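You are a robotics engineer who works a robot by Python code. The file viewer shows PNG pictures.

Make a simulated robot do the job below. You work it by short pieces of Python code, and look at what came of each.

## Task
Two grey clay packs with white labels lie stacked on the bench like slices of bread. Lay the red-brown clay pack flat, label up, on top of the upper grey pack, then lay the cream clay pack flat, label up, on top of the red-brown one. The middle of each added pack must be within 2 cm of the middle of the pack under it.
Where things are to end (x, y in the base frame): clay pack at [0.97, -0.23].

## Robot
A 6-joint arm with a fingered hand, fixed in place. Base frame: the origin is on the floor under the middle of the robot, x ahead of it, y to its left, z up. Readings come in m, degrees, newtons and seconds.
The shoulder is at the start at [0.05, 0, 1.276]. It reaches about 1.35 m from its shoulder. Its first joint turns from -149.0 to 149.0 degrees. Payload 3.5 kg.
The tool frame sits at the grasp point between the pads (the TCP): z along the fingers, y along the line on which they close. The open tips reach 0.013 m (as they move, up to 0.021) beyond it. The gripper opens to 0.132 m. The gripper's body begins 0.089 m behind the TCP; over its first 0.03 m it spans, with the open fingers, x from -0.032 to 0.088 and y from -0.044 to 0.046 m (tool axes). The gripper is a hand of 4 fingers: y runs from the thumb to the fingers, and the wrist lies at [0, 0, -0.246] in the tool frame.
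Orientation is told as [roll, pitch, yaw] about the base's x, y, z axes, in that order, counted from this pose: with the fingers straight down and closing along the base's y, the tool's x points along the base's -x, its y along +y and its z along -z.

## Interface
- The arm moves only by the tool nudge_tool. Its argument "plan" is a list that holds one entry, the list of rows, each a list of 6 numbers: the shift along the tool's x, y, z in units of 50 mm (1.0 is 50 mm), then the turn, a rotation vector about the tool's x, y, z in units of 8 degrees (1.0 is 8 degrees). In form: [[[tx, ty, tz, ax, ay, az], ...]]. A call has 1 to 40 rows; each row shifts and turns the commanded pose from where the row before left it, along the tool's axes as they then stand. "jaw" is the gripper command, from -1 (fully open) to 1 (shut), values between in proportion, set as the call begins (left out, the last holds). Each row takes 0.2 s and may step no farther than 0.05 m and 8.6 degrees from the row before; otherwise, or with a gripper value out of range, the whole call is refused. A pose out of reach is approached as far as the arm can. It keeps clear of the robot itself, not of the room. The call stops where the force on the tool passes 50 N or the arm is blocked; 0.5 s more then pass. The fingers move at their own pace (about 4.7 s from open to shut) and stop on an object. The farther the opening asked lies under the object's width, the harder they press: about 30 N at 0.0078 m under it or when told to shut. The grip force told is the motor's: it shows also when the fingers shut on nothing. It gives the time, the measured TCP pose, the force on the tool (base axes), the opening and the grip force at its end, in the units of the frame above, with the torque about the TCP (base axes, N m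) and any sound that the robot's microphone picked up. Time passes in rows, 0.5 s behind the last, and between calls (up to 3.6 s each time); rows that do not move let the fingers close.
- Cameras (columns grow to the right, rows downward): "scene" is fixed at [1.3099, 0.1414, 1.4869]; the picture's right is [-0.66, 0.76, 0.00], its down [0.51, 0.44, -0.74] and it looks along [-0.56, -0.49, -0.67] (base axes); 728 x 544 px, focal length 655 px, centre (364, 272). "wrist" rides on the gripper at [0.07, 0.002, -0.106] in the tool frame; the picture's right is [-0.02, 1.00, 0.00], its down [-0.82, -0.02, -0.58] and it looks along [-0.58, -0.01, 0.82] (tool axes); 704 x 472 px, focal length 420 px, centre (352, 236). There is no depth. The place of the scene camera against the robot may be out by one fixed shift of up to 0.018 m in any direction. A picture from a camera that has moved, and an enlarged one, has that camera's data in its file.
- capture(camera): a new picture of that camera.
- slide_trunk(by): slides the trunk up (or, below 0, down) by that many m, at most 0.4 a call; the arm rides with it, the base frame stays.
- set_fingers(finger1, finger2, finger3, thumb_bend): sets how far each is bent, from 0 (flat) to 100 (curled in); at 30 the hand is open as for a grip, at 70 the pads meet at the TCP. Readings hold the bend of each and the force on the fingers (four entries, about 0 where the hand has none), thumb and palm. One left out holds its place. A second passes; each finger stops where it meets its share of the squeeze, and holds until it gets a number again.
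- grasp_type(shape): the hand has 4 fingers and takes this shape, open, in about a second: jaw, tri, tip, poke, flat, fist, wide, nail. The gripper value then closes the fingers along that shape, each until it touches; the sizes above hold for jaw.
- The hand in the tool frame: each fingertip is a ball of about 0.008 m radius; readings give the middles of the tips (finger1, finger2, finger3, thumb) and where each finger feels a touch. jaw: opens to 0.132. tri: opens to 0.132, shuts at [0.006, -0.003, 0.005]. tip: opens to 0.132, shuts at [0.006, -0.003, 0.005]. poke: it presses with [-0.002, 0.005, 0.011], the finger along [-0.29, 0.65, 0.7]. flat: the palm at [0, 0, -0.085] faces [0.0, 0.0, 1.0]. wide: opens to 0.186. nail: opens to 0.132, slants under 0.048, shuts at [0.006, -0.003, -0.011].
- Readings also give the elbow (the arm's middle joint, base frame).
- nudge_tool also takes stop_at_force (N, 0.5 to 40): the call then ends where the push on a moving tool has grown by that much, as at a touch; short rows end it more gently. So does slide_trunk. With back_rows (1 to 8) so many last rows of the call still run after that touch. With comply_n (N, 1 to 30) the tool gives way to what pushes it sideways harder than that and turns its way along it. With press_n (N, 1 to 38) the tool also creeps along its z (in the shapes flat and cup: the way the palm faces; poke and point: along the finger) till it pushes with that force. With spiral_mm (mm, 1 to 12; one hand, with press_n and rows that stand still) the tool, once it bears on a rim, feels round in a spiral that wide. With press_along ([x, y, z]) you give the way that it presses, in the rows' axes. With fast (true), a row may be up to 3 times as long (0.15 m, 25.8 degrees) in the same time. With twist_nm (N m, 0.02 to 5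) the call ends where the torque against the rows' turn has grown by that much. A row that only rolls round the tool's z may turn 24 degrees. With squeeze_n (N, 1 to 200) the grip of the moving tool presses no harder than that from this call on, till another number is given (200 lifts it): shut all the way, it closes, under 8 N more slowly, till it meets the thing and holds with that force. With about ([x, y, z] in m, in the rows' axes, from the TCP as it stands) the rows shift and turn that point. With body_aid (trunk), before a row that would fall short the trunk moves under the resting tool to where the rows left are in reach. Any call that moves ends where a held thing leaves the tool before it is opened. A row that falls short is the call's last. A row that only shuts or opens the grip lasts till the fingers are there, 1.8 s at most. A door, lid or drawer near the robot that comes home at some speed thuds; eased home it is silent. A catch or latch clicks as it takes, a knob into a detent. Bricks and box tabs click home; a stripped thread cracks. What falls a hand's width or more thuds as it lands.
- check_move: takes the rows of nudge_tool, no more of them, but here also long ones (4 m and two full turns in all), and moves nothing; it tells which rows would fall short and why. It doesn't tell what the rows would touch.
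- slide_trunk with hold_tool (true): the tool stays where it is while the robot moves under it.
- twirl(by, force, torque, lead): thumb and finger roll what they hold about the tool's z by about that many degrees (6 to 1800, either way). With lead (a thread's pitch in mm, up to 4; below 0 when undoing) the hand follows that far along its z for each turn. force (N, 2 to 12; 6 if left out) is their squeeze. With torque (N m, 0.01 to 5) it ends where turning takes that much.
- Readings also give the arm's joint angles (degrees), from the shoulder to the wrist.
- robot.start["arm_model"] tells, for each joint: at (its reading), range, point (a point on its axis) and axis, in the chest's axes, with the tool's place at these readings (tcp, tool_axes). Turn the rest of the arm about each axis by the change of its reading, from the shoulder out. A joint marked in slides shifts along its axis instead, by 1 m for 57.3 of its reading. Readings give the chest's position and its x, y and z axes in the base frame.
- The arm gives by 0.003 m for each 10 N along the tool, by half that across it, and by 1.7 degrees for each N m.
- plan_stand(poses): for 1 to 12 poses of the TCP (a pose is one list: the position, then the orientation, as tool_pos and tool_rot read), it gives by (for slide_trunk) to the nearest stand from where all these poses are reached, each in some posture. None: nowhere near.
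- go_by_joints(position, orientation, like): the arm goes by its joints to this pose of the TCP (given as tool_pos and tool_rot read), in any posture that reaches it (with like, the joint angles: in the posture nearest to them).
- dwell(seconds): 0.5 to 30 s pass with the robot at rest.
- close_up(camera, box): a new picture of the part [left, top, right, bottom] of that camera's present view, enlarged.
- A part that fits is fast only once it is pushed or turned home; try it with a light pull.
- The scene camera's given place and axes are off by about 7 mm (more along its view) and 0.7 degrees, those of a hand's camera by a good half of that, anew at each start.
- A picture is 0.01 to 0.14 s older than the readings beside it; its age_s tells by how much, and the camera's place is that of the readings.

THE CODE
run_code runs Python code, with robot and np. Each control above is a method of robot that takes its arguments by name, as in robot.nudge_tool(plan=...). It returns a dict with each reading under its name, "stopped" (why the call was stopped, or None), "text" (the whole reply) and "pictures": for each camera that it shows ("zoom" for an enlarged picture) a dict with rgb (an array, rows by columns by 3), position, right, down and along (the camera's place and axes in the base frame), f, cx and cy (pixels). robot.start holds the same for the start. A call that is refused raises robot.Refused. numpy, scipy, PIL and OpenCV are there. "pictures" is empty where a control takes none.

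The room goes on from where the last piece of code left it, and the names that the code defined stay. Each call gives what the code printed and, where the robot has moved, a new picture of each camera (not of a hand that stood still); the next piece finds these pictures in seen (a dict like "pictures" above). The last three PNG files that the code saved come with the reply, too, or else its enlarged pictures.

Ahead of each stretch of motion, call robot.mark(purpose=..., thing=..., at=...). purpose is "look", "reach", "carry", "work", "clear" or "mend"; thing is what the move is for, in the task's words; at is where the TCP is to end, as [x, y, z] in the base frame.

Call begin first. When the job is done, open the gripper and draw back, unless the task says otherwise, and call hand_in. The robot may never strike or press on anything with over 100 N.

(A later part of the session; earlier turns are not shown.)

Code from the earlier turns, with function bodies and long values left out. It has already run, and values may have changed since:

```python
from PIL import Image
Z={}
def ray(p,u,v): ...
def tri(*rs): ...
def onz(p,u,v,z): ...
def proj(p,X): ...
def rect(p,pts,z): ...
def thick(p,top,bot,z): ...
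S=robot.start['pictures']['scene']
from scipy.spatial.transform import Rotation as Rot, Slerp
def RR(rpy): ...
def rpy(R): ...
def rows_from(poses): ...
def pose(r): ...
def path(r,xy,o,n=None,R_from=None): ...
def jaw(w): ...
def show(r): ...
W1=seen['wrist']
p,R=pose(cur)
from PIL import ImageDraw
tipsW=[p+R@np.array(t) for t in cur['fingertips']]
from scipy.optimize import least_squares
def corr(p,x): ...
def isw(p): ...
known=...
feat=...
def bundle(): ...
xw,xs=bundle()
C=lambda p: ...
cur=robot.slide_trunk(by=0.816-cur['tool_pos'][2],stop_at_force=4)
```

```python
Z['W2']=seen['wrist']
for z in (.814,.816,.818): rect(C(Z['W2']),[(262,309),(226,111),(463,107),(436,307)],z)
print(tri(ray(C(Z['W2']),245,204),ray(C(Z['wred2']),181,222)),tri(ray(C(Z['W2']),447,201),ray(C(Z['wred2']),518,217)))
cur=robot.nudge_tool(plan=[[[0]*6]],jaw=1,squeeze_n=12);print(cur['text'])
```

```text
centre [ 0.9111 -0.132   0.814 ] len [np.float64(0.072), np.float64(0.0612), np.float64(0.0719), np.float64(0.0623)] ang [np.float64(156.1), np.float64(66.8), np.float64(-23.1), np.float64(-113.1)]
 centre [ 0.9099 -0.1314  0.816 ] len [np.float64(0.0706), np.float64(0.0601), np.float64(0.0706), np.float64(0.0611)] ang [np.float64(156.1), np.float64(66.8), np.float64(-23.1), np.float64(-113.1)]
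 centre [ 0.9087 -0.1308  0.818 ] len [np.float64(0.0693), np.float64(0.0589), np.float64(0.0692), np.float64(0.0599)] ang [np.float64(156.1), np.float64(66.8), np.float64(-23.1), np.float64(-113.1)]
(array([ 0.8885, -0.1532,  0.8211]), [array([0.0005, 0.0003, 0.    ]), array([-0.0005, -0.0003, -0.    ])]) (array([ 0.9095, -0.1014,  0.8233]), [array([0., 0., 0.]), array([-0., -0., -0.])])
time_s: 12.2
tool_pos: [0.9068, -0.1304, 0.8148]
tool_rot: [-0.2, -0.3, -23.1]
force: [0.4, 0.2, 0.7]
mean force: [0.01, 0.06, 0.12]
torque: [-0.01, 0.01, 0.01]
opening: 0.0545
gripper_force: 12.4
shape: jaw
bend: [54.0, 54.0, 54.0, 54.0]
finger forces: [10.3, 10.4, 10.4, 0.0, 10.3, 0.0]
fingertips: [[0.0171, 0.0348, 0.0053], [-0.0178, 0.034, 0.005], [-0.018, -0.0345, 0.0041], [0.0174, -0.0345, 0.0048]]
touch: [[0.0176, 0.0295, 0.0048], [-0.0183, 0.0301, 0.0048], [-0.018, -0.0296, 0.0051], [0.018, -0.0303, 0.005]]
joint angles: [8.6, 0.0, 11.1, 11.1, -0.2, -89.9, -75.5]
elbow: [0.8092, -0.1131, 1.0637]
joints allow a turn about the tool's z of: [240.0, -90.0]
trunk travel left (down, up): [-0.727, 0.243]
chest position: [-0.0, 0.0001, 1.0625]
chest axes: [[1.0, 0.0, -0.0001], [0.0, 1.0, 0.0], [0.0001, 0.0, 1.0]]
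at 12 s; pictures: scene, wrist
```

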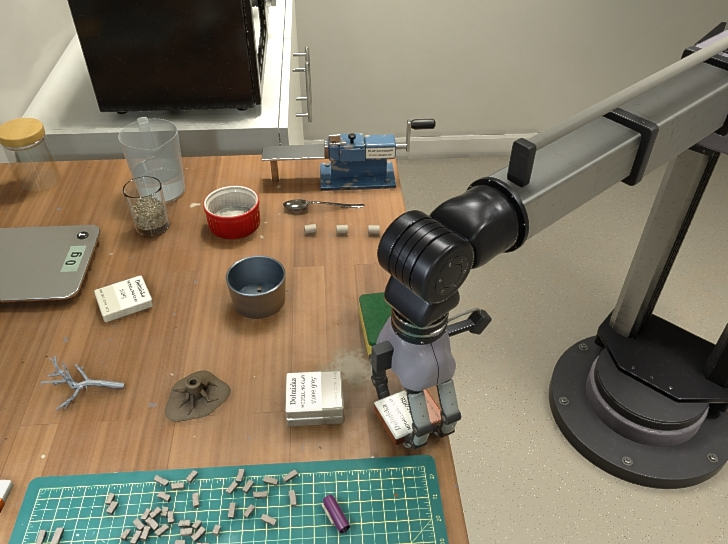

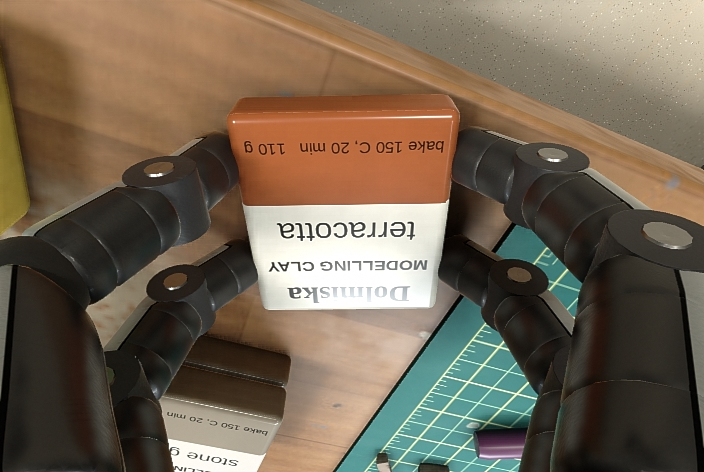

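```python
def along(a): return np.array([np.cos(np.radians(a)),np.sin(np.radians(a))])
G=np.array([0.9715,-0.2305]);gy=-45.0
t=G-0.002*along(gy)
robot.mark(purpose='carry',thing='red-brown clay pack',at=[float(t[0]),float(t[1]),0.847])
cur=robot.slide_trunk(by=0.06);show(cur)
if not cur['stopped'] and cur['opening']>0.05:
    cur=robot.nudge_tool(plan=[path(cur,t,[0,0,gy],R_from=[0,0,-23.2],n=8)]);print(cur['text'])
```

```text
{'stopped': 'the held thing left the tool; the commanded pose is now the measured one', 'time_s': 13.8, 'tool_pos': [0.9075, -0.1309, 0.877], 'tool_rot': [-0.2, -0.3, -23.1], 'force': [0.2, -0.3, 0.6], 'torque': [0.04, 0.0, 0.02], 'opening': 0.0194, 'gripper_force': 0.0, 'finger forces': [0.0, 0.0, 0.0, 0.0, 0.0, 0.0], 'fingertips': [[0.0177, 0.0164, 0.0047], [-0.0181, 0.0157, 0.0047], [-0.0178, -0.0157, 0.0056], [0.0179, -0.0179, 0.0048]], 'joint angles': [8.6, 0.0, 11.1, 11.1, -0.2, -89.9, -75.5]}
at 14 s; pictures: scene, wrist
```

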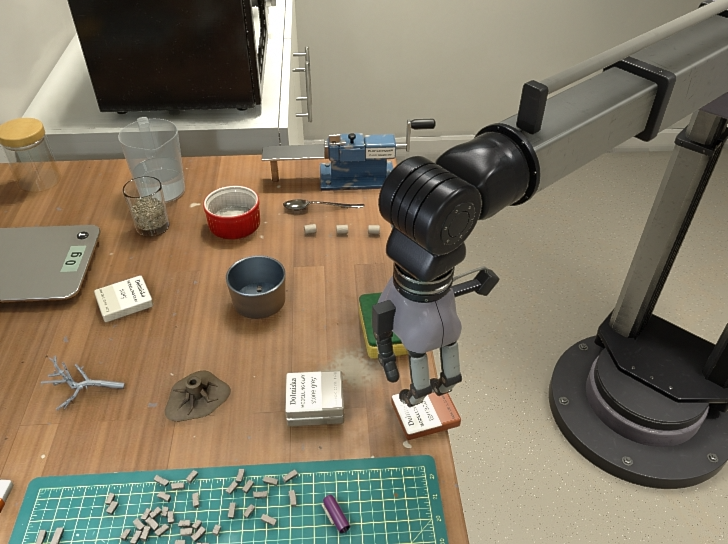

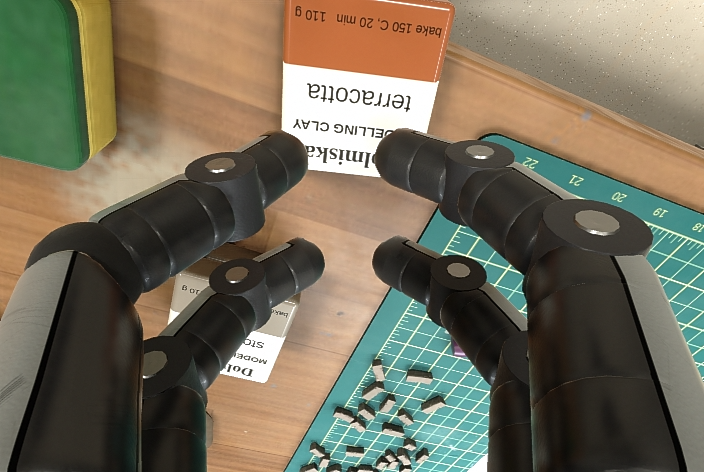

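```python
print(cur['text'])
Z['W3']=seen['wrist']
for n,c,b in [('red3','scene',[365,360,485,450]),('wred3','wrist',[220,0,520,201])]:
    r=robot.close_up(camera=c,box=b)
    q=r['pictures']['zoom'];Z[n]=q
    Image.fromarray(q['rgb']).save(n+'.png')
```

```text
time_s: 13.8
tool_pos: [0.9075, -0.1309, 0.877]
tool_rot: [-0.2, -0.3, -23.1]
force: [0.2, -0.3, 0.6]
torque: [0.04, 0.0, 0.02]
opening: 0.0194
gripper_force: 0.0
shape: jaw
bend: [65.0, 65.0, 65.0, 64.0]
finger forces: [0.0, 0.0, 0.0, 0.0, 0.0, 0.0]
fingertips: [[0.0177, 0.0164, 0.0047], [-0.0181, 0.0157, 0.0047], [-0.0178, -0.0157, 0.0056], [0.0179, -0.0179, 0.0048]]
joint angles: [8.6, 0.0, 11.1, 11.1, -0.2, -89.9, -75.5]
elbow: [0.8092, -0.1139, 1.126]
trunk travel left (down, up): [-0.789, 0.181]
chest position: [0.0003, -0.0, 1.1241]
chest axes: [[1.0, 0.0, -0.0001], [0.0, 1.0, 0.0], [0.0001, 0.0, 1.0]]
stopped: the held thing left the tool; the commanded pose is now the measured one
at 14 s; pictures: red3.png, wred3.png
```

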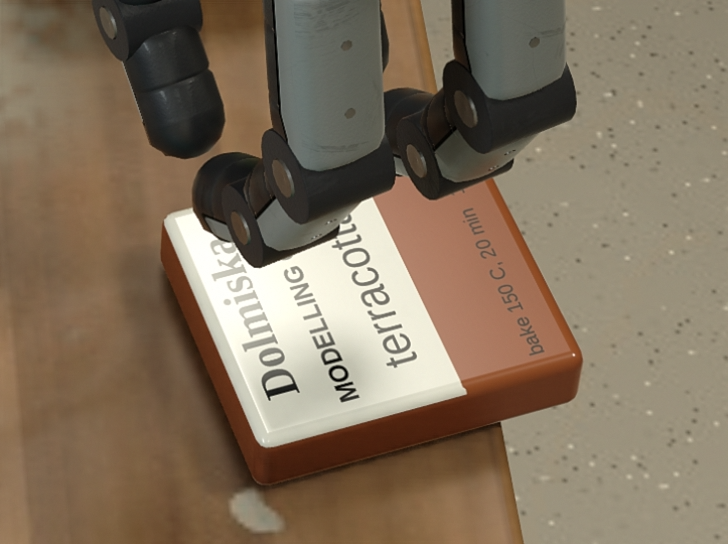

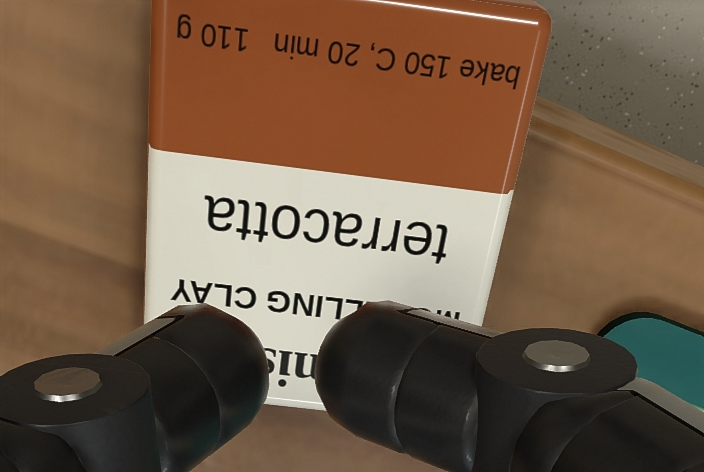

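```python
import cv2
for z in (.812,.815,.818):
    print(z)
    a=onz(C(Z['red3']),160,217,z);b=onz(C(Z['red3']),261,453,z);c=onz(C(Z['red3']),583,356,z)
    print(' scene',(a+c)/2,np.linalg.norm(a-b),np.linalg.norm(b-c),np.degrees(np.arctan2(*(b-c)[1::-1])))
    l=onz(C(Z['wred3']),148,147,z);r_=onz(C(Z['wred3']),514,192,z)
    l0=onz(C(Z['wred2']),178,222,z);r0=onz(C(Z['wred2']),522,216,z)
    l2=onz(C(Z['W2']),244,204,z);r2=onz(C(Z['W2']),449,201,z)
    ang=np.degrees(np.arctan2(*(r_-l)[1::-1]))-90
    print(' wrist',(l+r_)[:2]/2+0.0085*along(ang),ang,np.linalg.norm(l-r_),'| before',(l0+r0)[:2]/2+0.0085*along(-23.2),np.linalg.norm(l0-r0),np.linalg.norm(l2-r2))
e1=onz(C(Z['red3']),420,0,.799);e2=onz(C(Z['red3']),523,540,.799);print('edge',e1,e2)
Image.fromarray(W1['rgb'][120:420,360:560]).resize((800,1200),Image.BICUBIC).save('a.png')
Image.fromarray(Z['W2']['rgb'][80:330,140:560]).resize((1260,750),Image.BICUBIC).save('b.png')
```

```text
0.812
 scene [ 0.8887 -0.1212  0.812 ] 0.060040676708571473 0.06991153568061186 -29.590922218308787
 wrist [ 0.8929 -0.1201] -30.730889648327 0.06098158774161863 | before [ 0.9101 -0.1319] 0.06110005137041311 0.062046467210688024
0.815
 scene [ 0.8906 -0.12    0.815 ] 0.05977155179778739 0.06959816586477605 -29.590922218308794
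 wrist [ 0.8922 -0.1198] -30.730889648326936 0.05990220549530192 | before [ 0.9091 -0.1315] 0.06006148958056095 0.06034333497069757
0.818
 scene [ 0.8925 -0.1189  0.818 ] 0.05950242688700325 0.06928479604894013 -29.590922218308844
 wrist [ 0.8915 -0.1196] -30.730889648326887 0.05882282324898518 | before [ 0.908  -0.1311] 0.0590229277907087 0.05864020273070697
edge [ 0.8115 -0.1645  0.799 ] [ 0.909  -0.0664  0.799 ]
at 14 s; pictures: a.png, b.png
```

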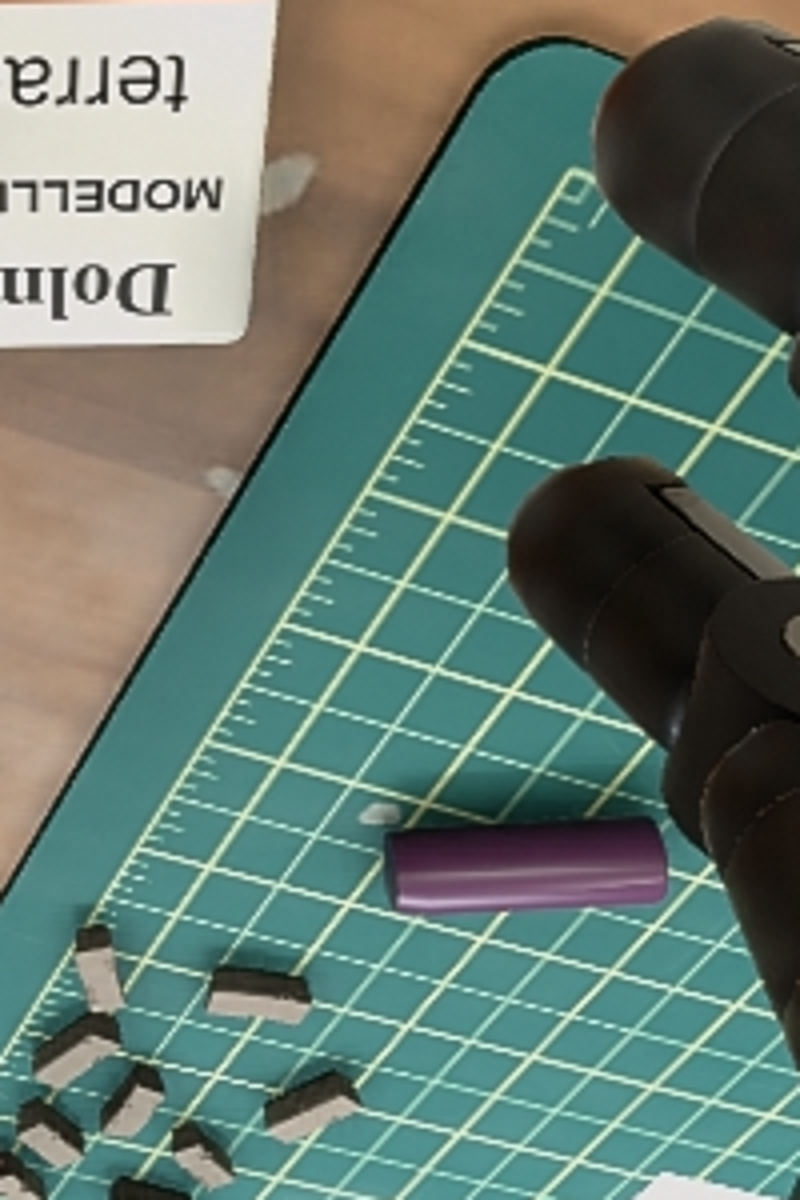

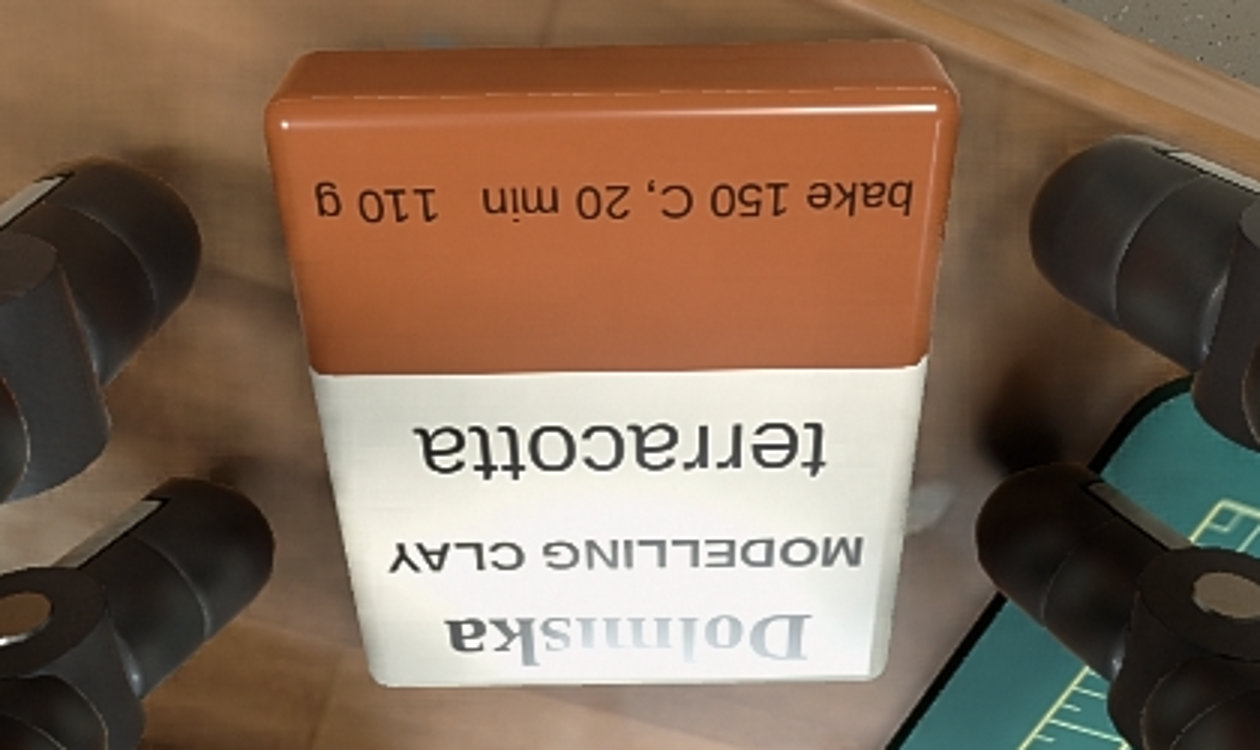

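```python
for z in (.800,.803,.806):
    print(z,np.linalg.norm(onz(C(W1),360+572/4,120+170/4,z)-onz(C(W1),360+138/4,120+850/4,z)))
robot.mark(purpose='mend',thing='red-brown clay pack',at=[0.892,-0.120,0.814])
cur=robot.nudge_tool(plan=[path(cur,[.892,-.120],[0,0,-30.4],n=10)],jaw=jaw(0.08));show(cur)
cur=robot.slide_trunk(by=0.84-cur['tool_pos'][2]);print(cur['text'])
```

```text
0.8 0.130735514035461
0.803 0.12865477893428026
0.806 0.12657404383309978
{'stopped': None, 'time_s': 16.6, 'tool_pos': [0.8916, -0.12, 0.8771], 'tool_rot': [0.0, 0.2, -30.1], 'force': [0.9, -0.3, -0.2], 'torque': [0.0, -0.02, -0.01], 'opening': 0.079, 'gripper_force': 0.0, 'finger forces': [0.0, 0.0, 0.0, 0.1, 0.0, 0.1], 'fingertips': [[0.0178, 0.0471, 0.0052], [-0.0178, 0.0476, 0.0048], [-0.0184, -0.0483, 0.0052], [0.0178, -0.0478, 0.0047]], 'joint angles': [8.1, 0.0, 10.6, 10.6, 0.1, -90.2, -68.0]}
time_s: 17.7
tool_pos: [0.8917, -0.1211, 0.8396]
tool_rot: [0.0, 0.2, -30.0]
force: [-0.4, -0.9, 0.5]
torque: [0.01, 0.02, 0.0]
opening: 0.079
gripper_force: 0.1
shape: jaw
bend: [46.0, 46.0, 46.0, 46.0]
finger forces: [0.0, 0.1, 0.0, 0.1, 0.1, 0.0]
fingertips: [[0.0178, 0.0471, 0.0052], [-0.0178, 0.0476, 0.0048], [-0.0184, -0.0483, 0.0052], [0.0178, -0.0478, 0.0047]]
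joint angles: [8.1, 0.0, 10.6, 10.6, 0.1, -90.2, -68.0]
elbow: [0.7929, -0.1046, 1.0857]
trunk travel left (down, up): [-0.751, 0.219]
chest position: [0.0004, -0.0005, 1.0862]
chest axes: [[1.0, 0.0, 0.0001], [0.0, 1.0, 0.0], [-0.0001, 0.0, 1.0]]
at 18 s; pictures: scene, wrist
```

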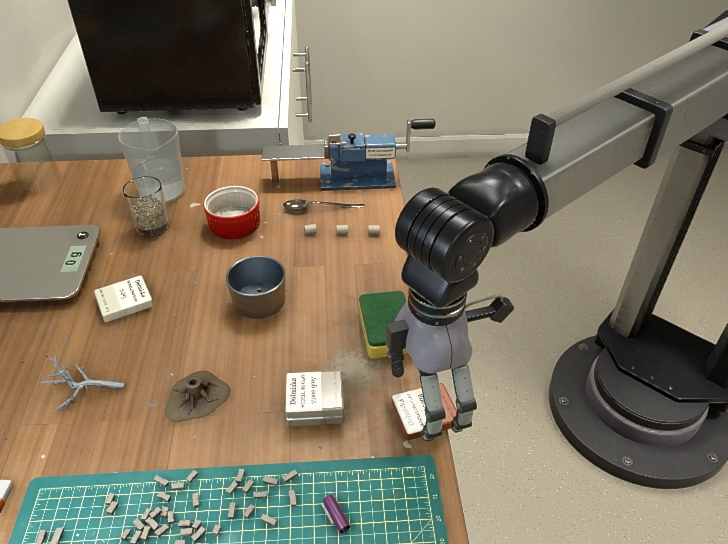

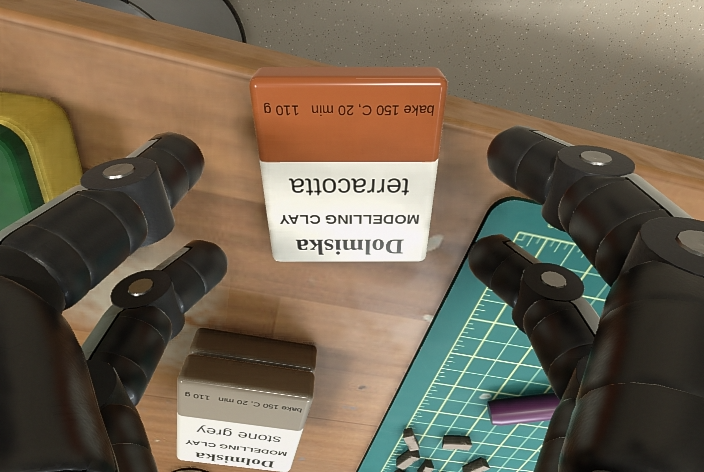

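```python
Z['W4']=seen['wrist']
rect(C(Z['W4']),[(272,262),(248,77),(450,77),(426,262)],.8155)
cur=robot.slide_trunk(by=0.811-cur['tool_pos'][2],stop_at_force=2.5);print(cur['text'])
```

```text
centre [ 0.8917 -0.1201  0.8155] len [np.float64(0.0706), np.float64(0.0602), np.float64(0.0706), np.float64(0.0609)] ang [np.float64(148.4), np.float64(58.8), np.float64(-31.2), np.float64(-121.2)]
time_s: 20.0
tool_pos: [0.8911, -0.1207, 0.8141]
tool_rot: [0.0, 0.1, -30.0]
force: [-0.3, 0.3, 0.5]
torque: [0.0, -0.05, 0.02]
opening: 0.0791
gripper_force: 0.0
shape: jaw
bend: [46.0, 46.0, 46.0, 46.0]
finger forces: [0.0, 0.3, 0.0, 0.0, 0.0, 0.0]
fingertips: [[0.0178, 0.0471, 0.0052], [-0.0178, 0.0476, 0.0048], [-0.0184, -0.0483, 0.0052], [0.0178, -0.0478, 0.0047]]
touch: [-, [-0.0197, 0.0499, 0.0147], -, -]
joint angles: [8.1, 0.0, 10.6, 10.6, 0.1, -90.1, -68.0]
elbow: [0.7946, -0.106, 1.0574]
trunk travel left (down, up): [-0.726, 0.244]
chest position: [-0.0, 0.0001, 1.0612]
chest axes: [[1.0, 0.0, 0.0002], [0.0, 1.0, 0.0], [-0.0002, 0.0, 1.0]]
stopped: the force on the tool changed by as much as was asked; the commanded pose is now the measured one
at 20 s; pictures: scene, wrist
```

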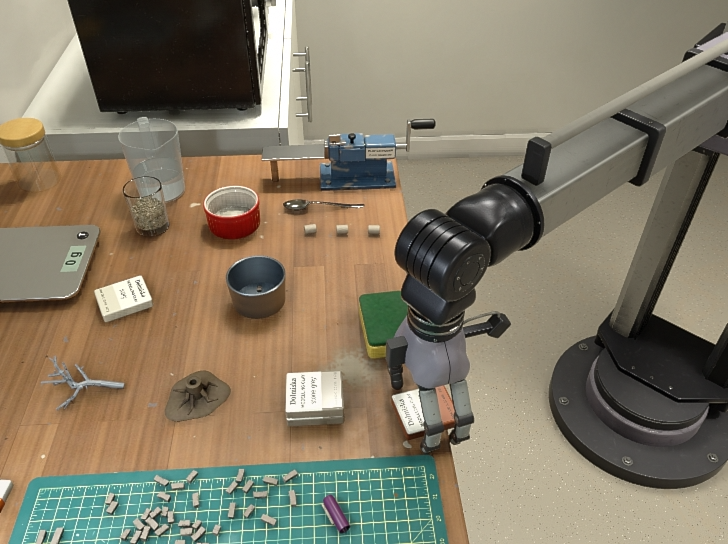

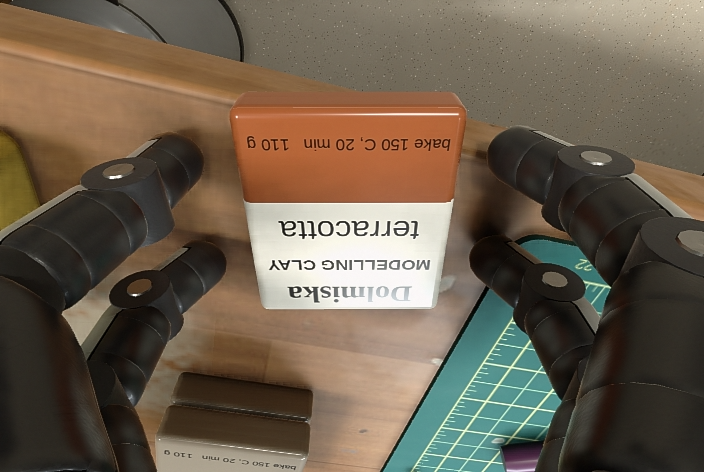

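```python
Z['W5']=seen['wrist']
cur=robot.nudge_tool(plan=[[[0]*6]],jaw=1,squeeze_n=6);print(cur['text'])
for n,c,b in [('sg','scene',[365,365,495,462]),('wg','wrist',[150,70,550,338])]:
    r=robot.close_up(camera=c,box=b)
    q=r['pictures']['zoom'];Z[n]=q
    Image.fromarray((255*(q['rgb']/255.)**0.6).astype('uint8')).save(n+'.png')
```

```text
time_s: 21.9
tool_pos: [0.8912, -0.1207, 0.8142]
tool_rot: [0.0, 0.2, -30.1]
force: [-0.3, 1.1, 3.3]
mean force: [0.05, 0.25, 2.3]
torque: [-0.02, -0.02, -0.05]
opening: 0.0548
gripper_force: 5.6
shape: jaw
bend: [53.0, 53.0, 53.0, 54.0]
finger forces: [6.3, 5.5, 6.3, 0.0, 5.6, 0.0]
fingertips: [[0.0179, 0.0371, 0.0053], [-0.0177, 0.0356, 0.0046], [-0.0178, -0.0364, 0.0044], [0.0173, -0.0352, 0.0055]]
touch: [[0.0178, 0.0322, 0.0069], [-0.0179, 0.0307, 0.0059], [-0.0186, -0.0328, 0.0088], [0.018, -0.0292, 0.0042]]
joint angles: [8.1, 0.0, 10.6, 10.6, 0.1, -90.2, -68.0]
elbow: [0.7946, -0.106, 1.0574]
joints allow a turn about the tool's z of: [240.0, -100.0]
trunk travel left (down, up): [-0.726, 0.244]
chest position: [-0.0001, 0.0002, 1.0612]
chest axes: [[1.0, 0.0, 0.0002], [0.0, 1.0, -0.0001], [-0.0002, 0.0001, 1.0]]
at 22 s; pictures: scene, wrist, sg.png, wg.png
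```

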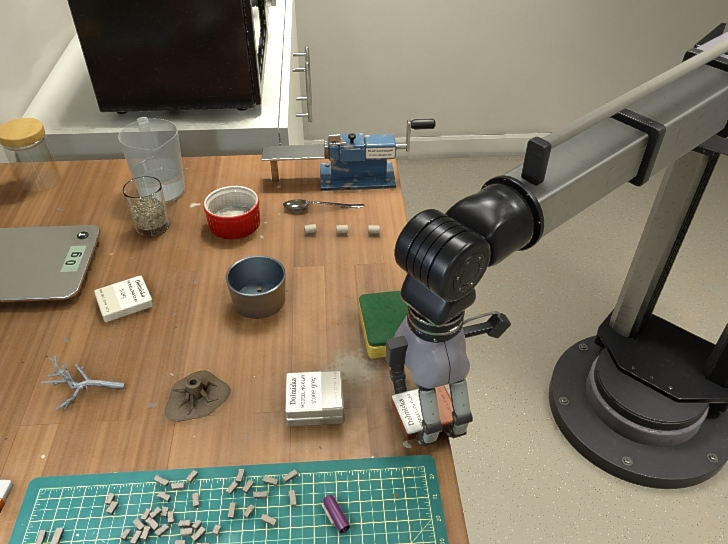

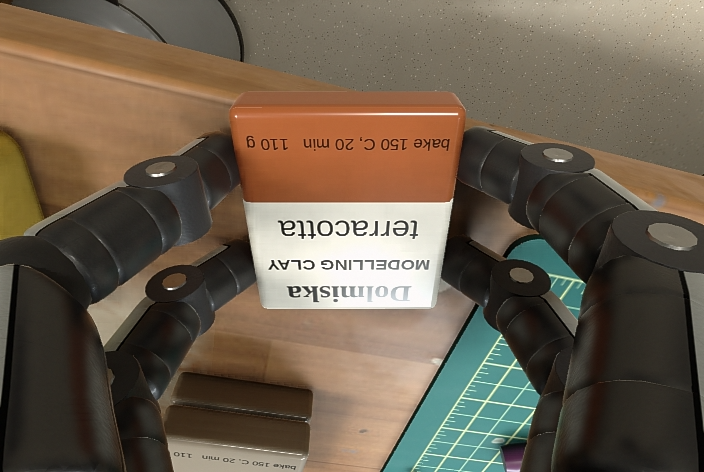

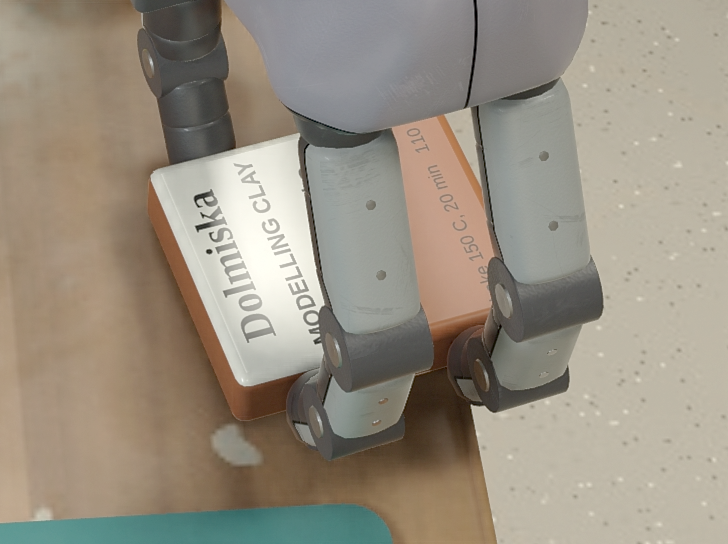

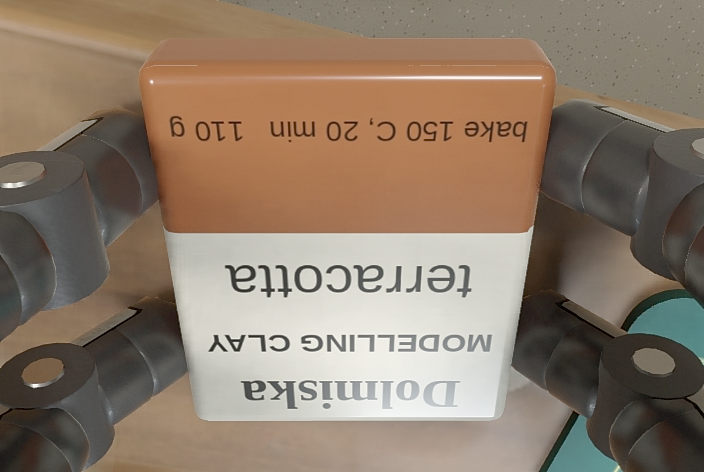

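```python
robot.mark(purpose='carry',thing='red-brown clay pack',at=[0.9715,-0.2305,0.846])
cur=robot.slide_trunk(by=0.006,stop_at_force=15);print(cur['text'])
```

```text
time_s: 22.8
tool_pos: [0.8908, -0.1207, 0.82]
tool_rot: [0.0, 0.2, -30.0]
force: [0.3, -1.0, -1.0]
torque: [0.0, -0.01, 0.01]
opening: 0.0547
gripper_force: 5.5
shape: jaw
bend: [53.0, 53.0, 53.0, 54.0]
finger forces: [5.0, 5.1, 4.6, 0.1, 5.5, 0.0]
fingertips: [[0.0179, 0.0371, 0.0053], [-0.0177, 0.0356, 0.0046], [-0.0178, -0.0364, 0.0044], [0.0173, -0.0352, 0.0055]]
touch: [[0.0192, 0.0309, 0.0045], [-0.0178, 0.0295, 0.0052], [-0.0185, -0.0302, 0.0059], [0.0179, -0.0287, 0.0046]]
joint angles: [8.1, 0.0, 10.6, 10.6, 0.1, -90.2, -68.0]
elbow: [0.7925, -0.1072, 1.0708]
trunk travel left (down, up): [-0.732, 0.238]
chest position: [-0.0004, -0.0002, 1.0658]
chest axes: [[1.0, 0.0, 0.0], [0.0, 1.0, 0.0], [0.0, 0.0, 1.0]]
at 23 s; pictures: scene, wrist
```

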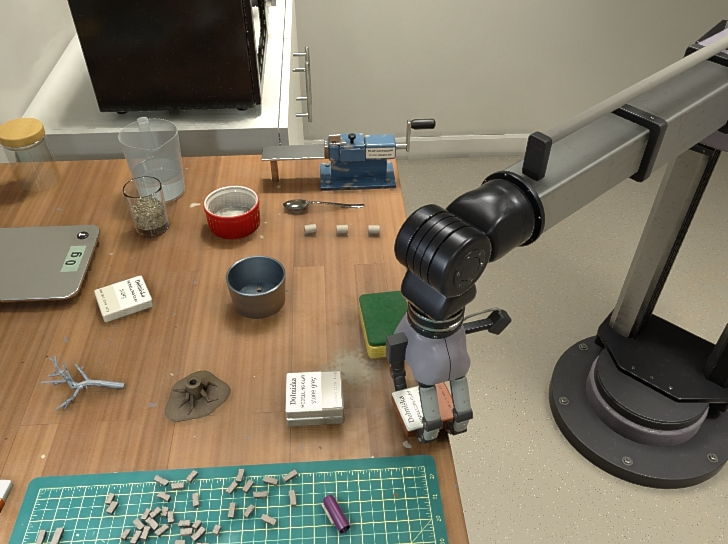

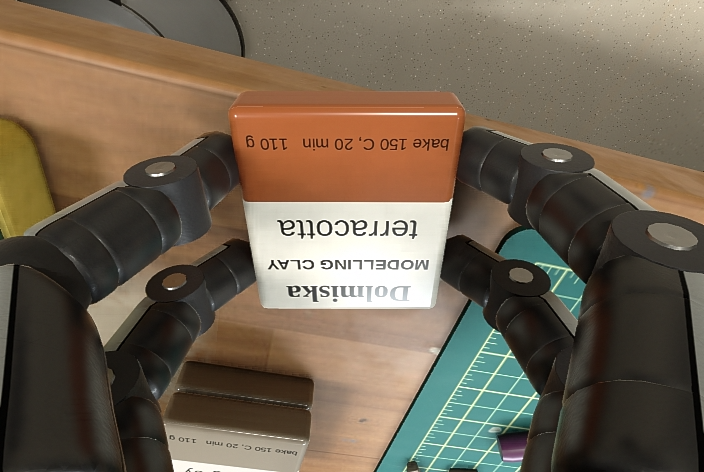

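```python
cur=robot.nudge_tool(plan=[path(cur,[.912,-.150],[0,0,-35],n=5)]);show(cur)
if not cur['stopped'] and cur['opening']>0.05:
    cur=robot.slide_trunk(by=0.861-cur['tool_pos'][2],stop_at_force=15);print(cur['text'])
```

```text
{'stopped': None, 'time_s': 24.4, 'tool_pos': [0.9131, -0.1501, 0.8206], 'tool_rot': [-0.1, 0.1, -35.1], 'force': [-0.1, 0.1, -0.6], 'torque': [0.02, -0.01, 0.03], 'opening': 0.0547, 'gripper_force': 5.7, 'finger forces': [5.1, 5.0, 4.6, 0.0, 5.5, 0.0], 'fingertips': [[0.0179, 0.0371, 0.0053], [-0.0177, 0.0356, 0.0046], [-0.0178, -0.0364, 0.0044], [0.0173, -0.0352, 0.0055]], 'joint angles': [9.9, 0.0, 11.3, 11.3, 0.0, -90.1, -64.7]}
time_s: 27.5
tool_pos: [0.9116, -0.15, 0.8614]
tool_rot: [-0.1, 0.1, -35.1]
force: [-0.1, 0.8, -0.1]
torque: [0.0, 0.03, -0.04]
opening: 0.0547
gripper_force: 5.7
shape: jaw
bend: [53.0, 53.0, 53.0, 54.0]
finger forces: [5.2, 5.0, 4.7, 0.0, 5.4, 0.0]
fingertips: [[0.0179, 0.0371, 0.0053], [-0.0177, 0.0356, 0.0046], [-0.0178, -0.0364, 0.0044], [0.0173, -0.0352, 0.0055]]
touch: [[0.019, 0.0311, 0.005], [-0.018, 0.0307, 0.0045], [-0.0195, -0.0304, 0.0051], [0.0176, -0.0301, 0.0049]]
joint angles: [9.9, 0.0, 11.3, 11.3, -0.1, -90.1, -64.7]
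elbow: [0.8129, -0.135, 1.1072]
trunk travel left (down, up): [-0.772, 0.198]
chest position: [0.0011, -0.001, 1.1071]
chest axes: [[1.0, 0.0, -0.0001], [0.0, 1.0, 0.0], [0.0001, 0.0, 1.0]]
at 28 s; pictures: scene, wrist
```

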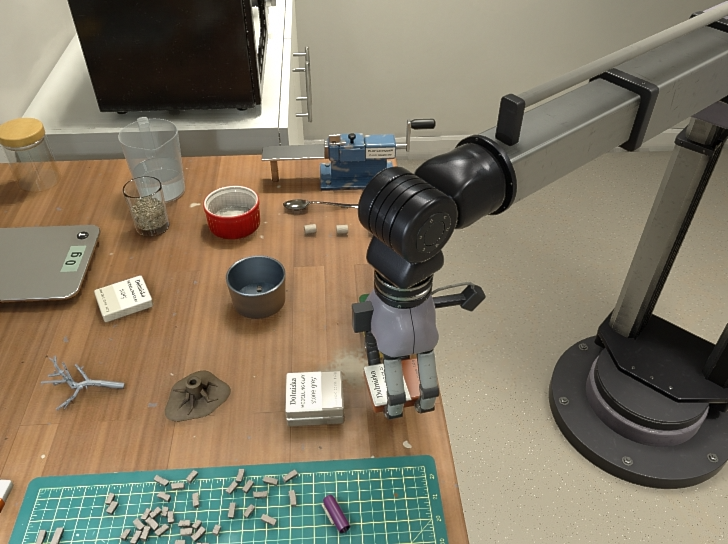

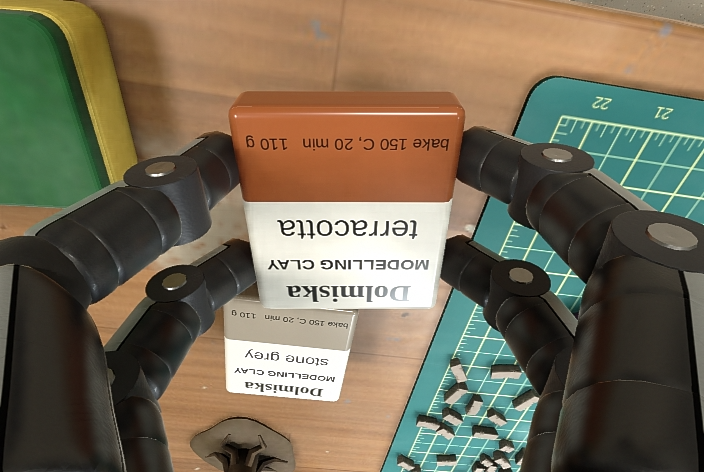

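```python
Z['W6']=seen['wrist'];p,R=pose(cur)
P=rect(C(Z['W6']),[(260,309),(227,106),(468,106),(436,309)],p[2]+0.0005);off=R.T@(P.mean(0)-p);print('in hand',off)
for n,a,b in [('W6',(224,338),(351,351)),('W4',(177,415),(310,426)),('wgrey2',(182,240),(495,318))]:
    l=onz(C(Z[n]),*a,.8312);r_=onz(C(Z[n]),*b,.8312);ang=np.degrees(np.arctan2(*(r_-l)[1::-1]))-90
    print(n,(l+r_)[:2]/2+0.0085*along(ang),ang,np.linalg.norm(l-r_))
G=np.array([0.9718,-0.2315])
robot.mark(purpose='carry',thing='red-brown clay pack',at=[0.971,-0.2315,0.846])
cur=robot.nudge_tool(plan=[path(cur,G-(RR([0,0,-44.3])@off)[:2],[0,0,-44.3],n=8)]);show(cur)
r=robot.close_up(camera='scene',box=[255,340,385,437])
```

```text
centre [ 0.9128 -0.1501  0.8619] len [np.float64(0.0702), np.float64(0.0596), np.float64(0.0701), np.float64(0.0605)] ang [np.float64(143.2), np.float64(53.8), np.float64(-36.1), np.float64(-126.1)]
in hand [-0.001   0.0007 -0.0005]
W6 [ 0.974  -0.2328] -44.92099662862885 0.06071797042723584
W4 [ 0.975  -0.2313] -39.7105115818669 0.06332573668539404
wgrey2 [ 0.9736 -0.2313] -44.540959349879216 0.05972708398662833
{'stopped': None, 'time_s': 29.5, 'tool_pos': [0.9705, -0.2313, 0.8613], 'tool_rot': [-0.1, 0.0, -44.1], 'force': [0.0, -0.1, -0.6], 'torque': [0.01, -0.01, 0.01], 'opening': 0.0547, 'gripper_force': 6.4, 'finger forces': [5.4, 5.0, 5.2, 0.1, 5.2, 0.1], 'fingertips': [[0.0179, 0.0371, 0.0053], [-0.0177, 0.0356, 0.0046], [-0.0178, -0.0364, 0.0044], [0.0173, -0.0352, 0.0055]], 'joint angles': [14.0, 0.0, 13.4, 13.4, -0.1, -90.1, -60.0]}
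at 29 s; pictures: scene, wrist, 059_zoom.png
```

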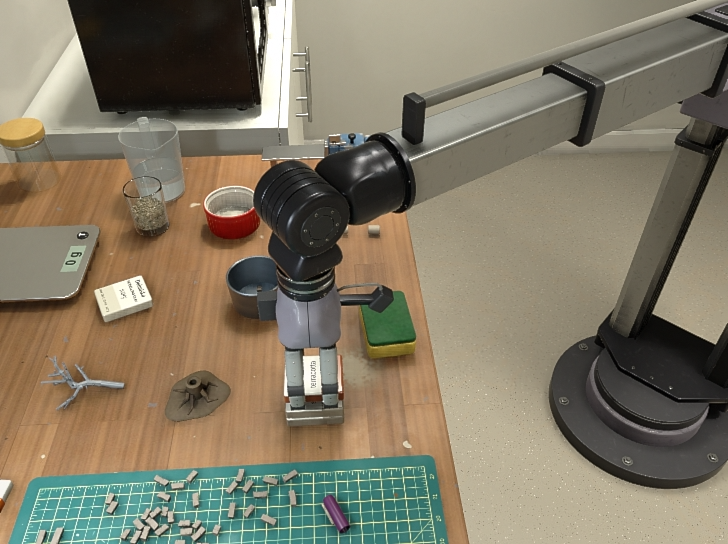

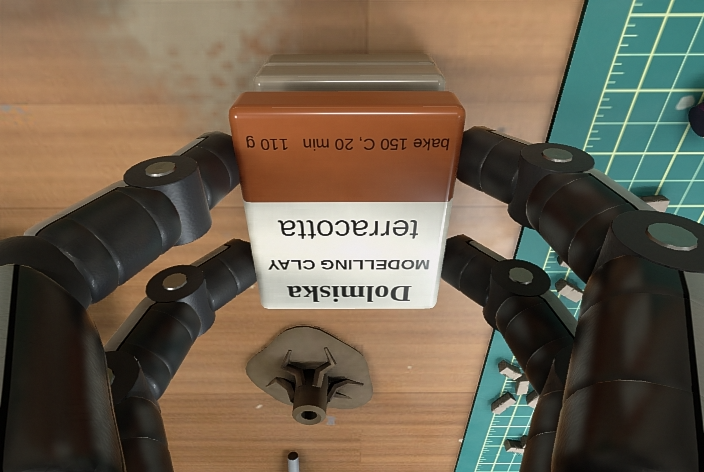

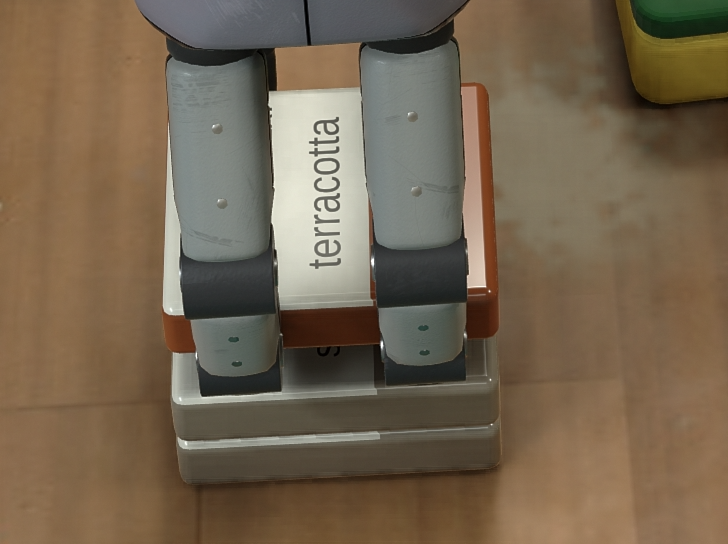

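```python
cur=robot.slide_trunk(by=0.8445-cur['tool_pos'][2],stop_at_force=2.5);print(cur['text'])
r=robot.close_up(camera='scene',box=[255,340,385,437])
```

```text
time_s: 31.2
tool_pos: [0.9707, -0.2316, 0.8455]
tool_rot: [0.0, 0.0, -44.0]
force: [0.3, -0.1, -1.8]
torque: [0.0, 0.02, 0.03]
opening: 0.0548
gripper_force: 5.8
shape: jaw
bend: [53.0, 53.0, 53.0, 54.0]
finger forces: [5.9, 5.1, 5.4, 0.1, 5.6, 0.1]
fingertips: [[0.0179, 0.0371, 0.0053], [-0.0177, 0.0356, 0.0046], [-0.0178, -0.0364, 0.0044], [0.0173, -0.0352, 0.0055]]
touch: [[0.0184, 0.0309, 0.0044], [-0.0178, 0.03, 0.006], [-0.0187, -0.0298, 0.0047], [0.0178, -0.0293, 0.0052]]
joint angles: [14.1, 0.0, 13.4, 13.4, -0.1, -90.0, -60.0]
elbow: [0.875, -0.2044, 1.0933]
trunk travel left (down, up): [-0.758, 0.212]
chest position: [-0.0, 0.0007, 1.0931]
chest axes: [[1.0, 0.0, 0.0001], [0.0, 1.0, 0.0], [-0.0001, 0.0, 1.0]]
stopped: the force on the tool changed by as much as was asked; the commanded pose is now the measured one
at 31 s; pictures: scene, wrist, 062_zoom.png
```

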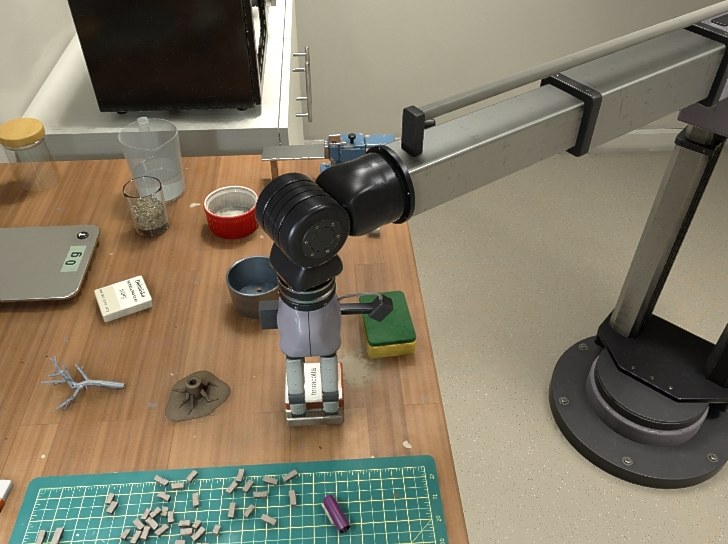

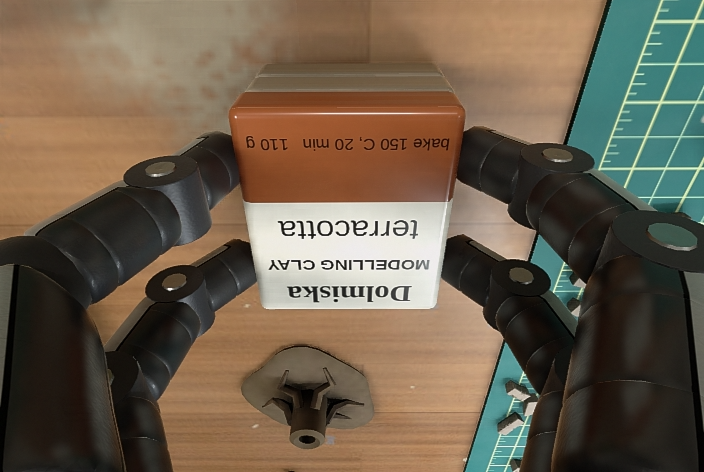

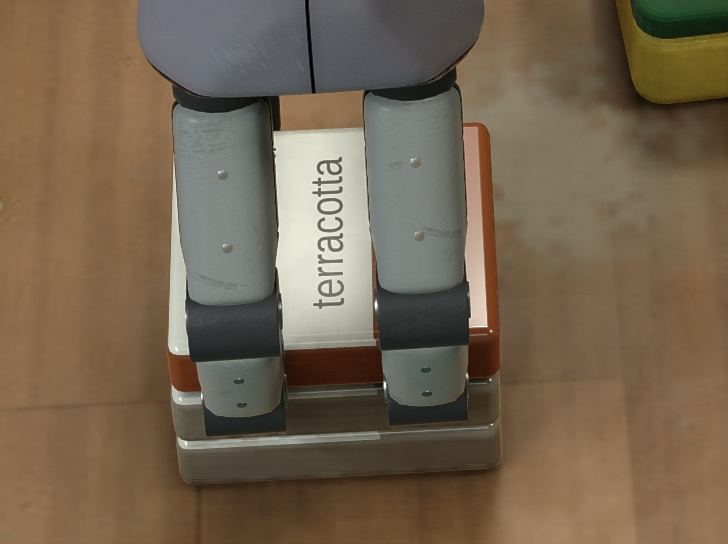

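```python
robot.mark(purpose='clear',thing='red-brown clay pack',at=[0.971,-0.2316,0.888])
cur=robot.nudge_tool(plan=[[[0]*6]],jaw=jaw(0.08));show(cur)
assert cur['opening']>0.07
cur=robot.slide_trunk(by=0.888-cur['tool_pos'][2]);show(cur)
rows=path(cur,[1.018,-0.5665],[0,-3.4,-20.2],n=15)
ck=robot.check_move(plan=[rows]);print(ck['text'])
if 'every row is in reach' in ck['text'] and not cur['stopped']:
    robot.mark(purpose='reach',thing='cream clay pack',at=[1.018,-0.5665,0.816])
    cur=robot.nudge_tool(plan=[rows]);show(cur)
```

```text
{'stopped': None, 'time_s': 32.6, 'tool_pos': [0.9708, -0.2316, 0.8454], 'tool_rot': [0.0, 0.0, -44.0], 'force': [0.1, -0.1, 0.2], 'torque': [0.0, 0.02, -0.02], 'opening': 0.0785, 'gripper_force': 0.0, 'finger forces': [0.1, 0.1, 0.0, 0.0, 0.0, 0.1], 'fingertips': [[0.0179, 0.0484, 0.0048], [-0.0189, 0.0478, 0.0045], [-0.0178, -0.0482, 0.0051], [0.0172, -0.0473, 0.0047]], 'joint angles': [14.0, 0.0, 13.4, 13.4, -0.1, -90.0, -60.0]}
{'stopped': None, 'time_s': 33.7, 'tool_pos': [0.97, -0.2307, 0.8878], 'tool_rot': [0.0, 0.0, -44.0], 'force': [-0.3, 0.8, -0.8], 'torque': [0.01, -0.03, -0.04], 'opening': 0.0788, 'gripper_force': 0.1, 'finger forces': [0.0, 0.0, 0.1, 0.0, 0.1, 0.1], 'fingertips': [[0.0179, 0.0484, 0.0048], [-0.0189, 0.0478, 0.0045], [-0.0178, -0.0482, 0.0051], [0.0172, -0.0473, 0.0047]], 'joint angles': [14.0, 0.0, 13.4, 13.4, -0.1, -90.0, -60.0]}
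every row is in reach
fingertips at the last pose, as now bent (base frame): [[1.019, -0.516, 0.884], [1.052, -0.528, 0.886], [1.019, -0.618, 0.886], [0.986, -0.605, 0.884]]
{'stopped': None, 'time_s': 37.0, 'tool_pos': [1.0185, -0.5673, 0.8886], 'tool_rot': [-0.1, -3.4, -20.5], 'force': [0.7, 0.5, 0.4], 'torque': [0.05, 0.01, 0.03], 'opening': 0.0788, 'gripper_force': 0.1, 'finger forces': [0.0, 0.0, 0.0, 0.0, 0.0, 0.1], 'fingertips': [[0.0179, 0.0484, 0.0048], [-0.0189, 0.0478, 0.0045], [-0.0178, -0.0482, 0.0051], [0.0179, -0.0485, 0.005]], 'joint angles': [30.5, 0.0, 18.0, 18.0, 0.6, -86.6, -100.0]}
at 37 s; pictures: scene, wrist
```

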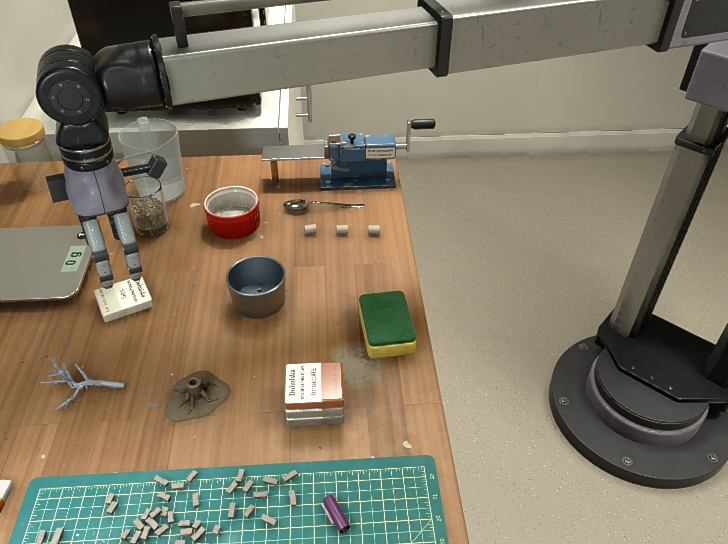

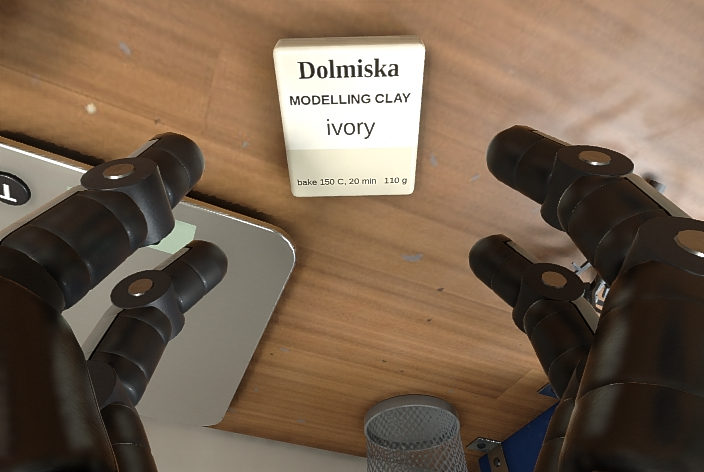

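```python
Z['W7']=seen['wrist'];p,R=pose(cur)
for z in (.8155,):
    P=rect(C(Z['W7']),[(291,196),(273,45),(427,42),(414,195)],z)
    d=P.mean(0)[:2]-p[:2];print(d@along(-20.5),d@along(69.5))
print('scale',onz(C(Z['W7']),280,230,.82),onz(C(Z['W7']),190,197,.82))
r=robot.close_up(camera='scene',box=[255,340,385,437]);Z['st3']=r['pictures']['zoom']
```

```text
centre [ 1.0226 -0.5668  0.8155] len [np.float64(0.0705), np.float64(0.0601), np.float64(0.071), np.float64(0.061)] ang [np.float64(158.9), np.float64(69.4), np.float64(-20.4), np.float64(-111.1)]
0.003705607357058748 0.0019128993938268858
scale [ 1.0589 -0.6207  0.82  ] [ 1.0247 -0.6517  0.82  ]
at 37 s; pictures: 069_zoom.png
```

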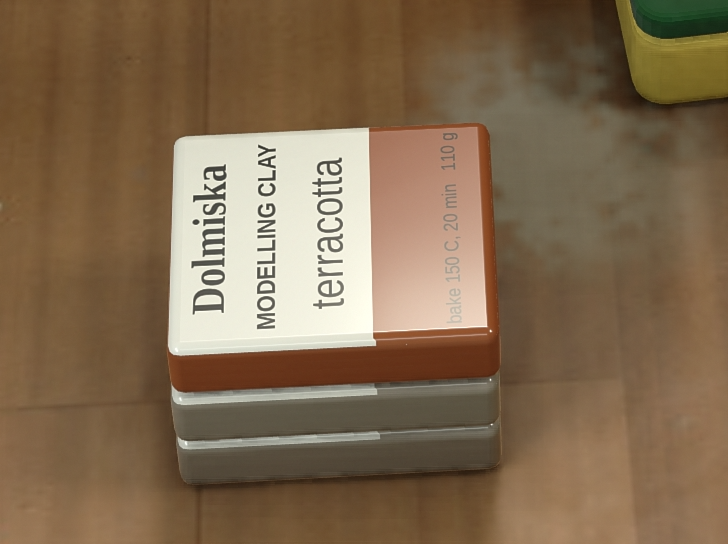

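```python
cur=robot.slide_trunk(by=0.84-cur['tool_pos'][2]);show(cur)
if not cur['stopped']:
    cur=robot.slide_trunk(by=0.813-cur['tool_pos'][2],stop_at_force=2.5);print(cur['text'])
```

```text
{'stopped': None, 'time_s': 38.2, 'tool_pos': [1.018, -0.5677, 0.8401], 'tool_rot': [0.1, -3.4, -20.1], 'force': [0.1, 0.6, 0.9], 'torque': [0.02, -0.02, 0.0], 'opening': 0.0788, 'gripper_force': 0.1, 'finger forces': [0.0, 0.0, 0.0, 0.0, 0.1, 0.0], 'fingertips': [[0.0179, 0.0484, 0.0048], [-0.0189, 0.0478, 0.0045], [-0.0178, -0.0482, 0.0051], [0.0179, -0.0485, 0.005]], 'joint angles': [30.5, 0.0, 18.0, 18.0, 0.6, -86.6, -100.5]}
time_s: 40.6
tool_pos: [1.0182, -0.5676, 0.8161]
tool_rot: [0.1, -3.4, -20.1]
force: [-0.1, -0.2, 0.9]
torque: [0.03, 0.04, 0.03]
opening: 0.0789
gripper_force: 0.0
shape: jaw
bend: [46.0, 46.0, 46.0, 47.0]
finger forces: [0.7, 0.0, 0.2, 0.0, 0.0, 0.0]
fingertips: [[0.0179, 0.0484, 0.0048], [-0.0189, 0.0478, 0.0045], [-0.0178, -0.0482, 0.0051], [0.0179, -0.0485, 0.005]]
touch: [[0.0227, 0.0494, 0.0135], -, -, -]
joint angles: [30.5, 0.0, 18.0, 18.0, 0.7, -86.7, -100.5]
elbow: [0.9184, -0.5114, 1.0588]
trunk travel left (down, up): [-0.726, 0.244]
chest position: [0.0008, 0.0004, 1.0607]
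chest axes: [[1.0, 0.0, 0.0], [0.0, 1.0, 0.0], [0.0, 0.0, 1.0]]
stopped: the force on the tool changed by as much as was asked; the commanded pose is now the measured one
at 41 s; pictures: scene, wrist
```

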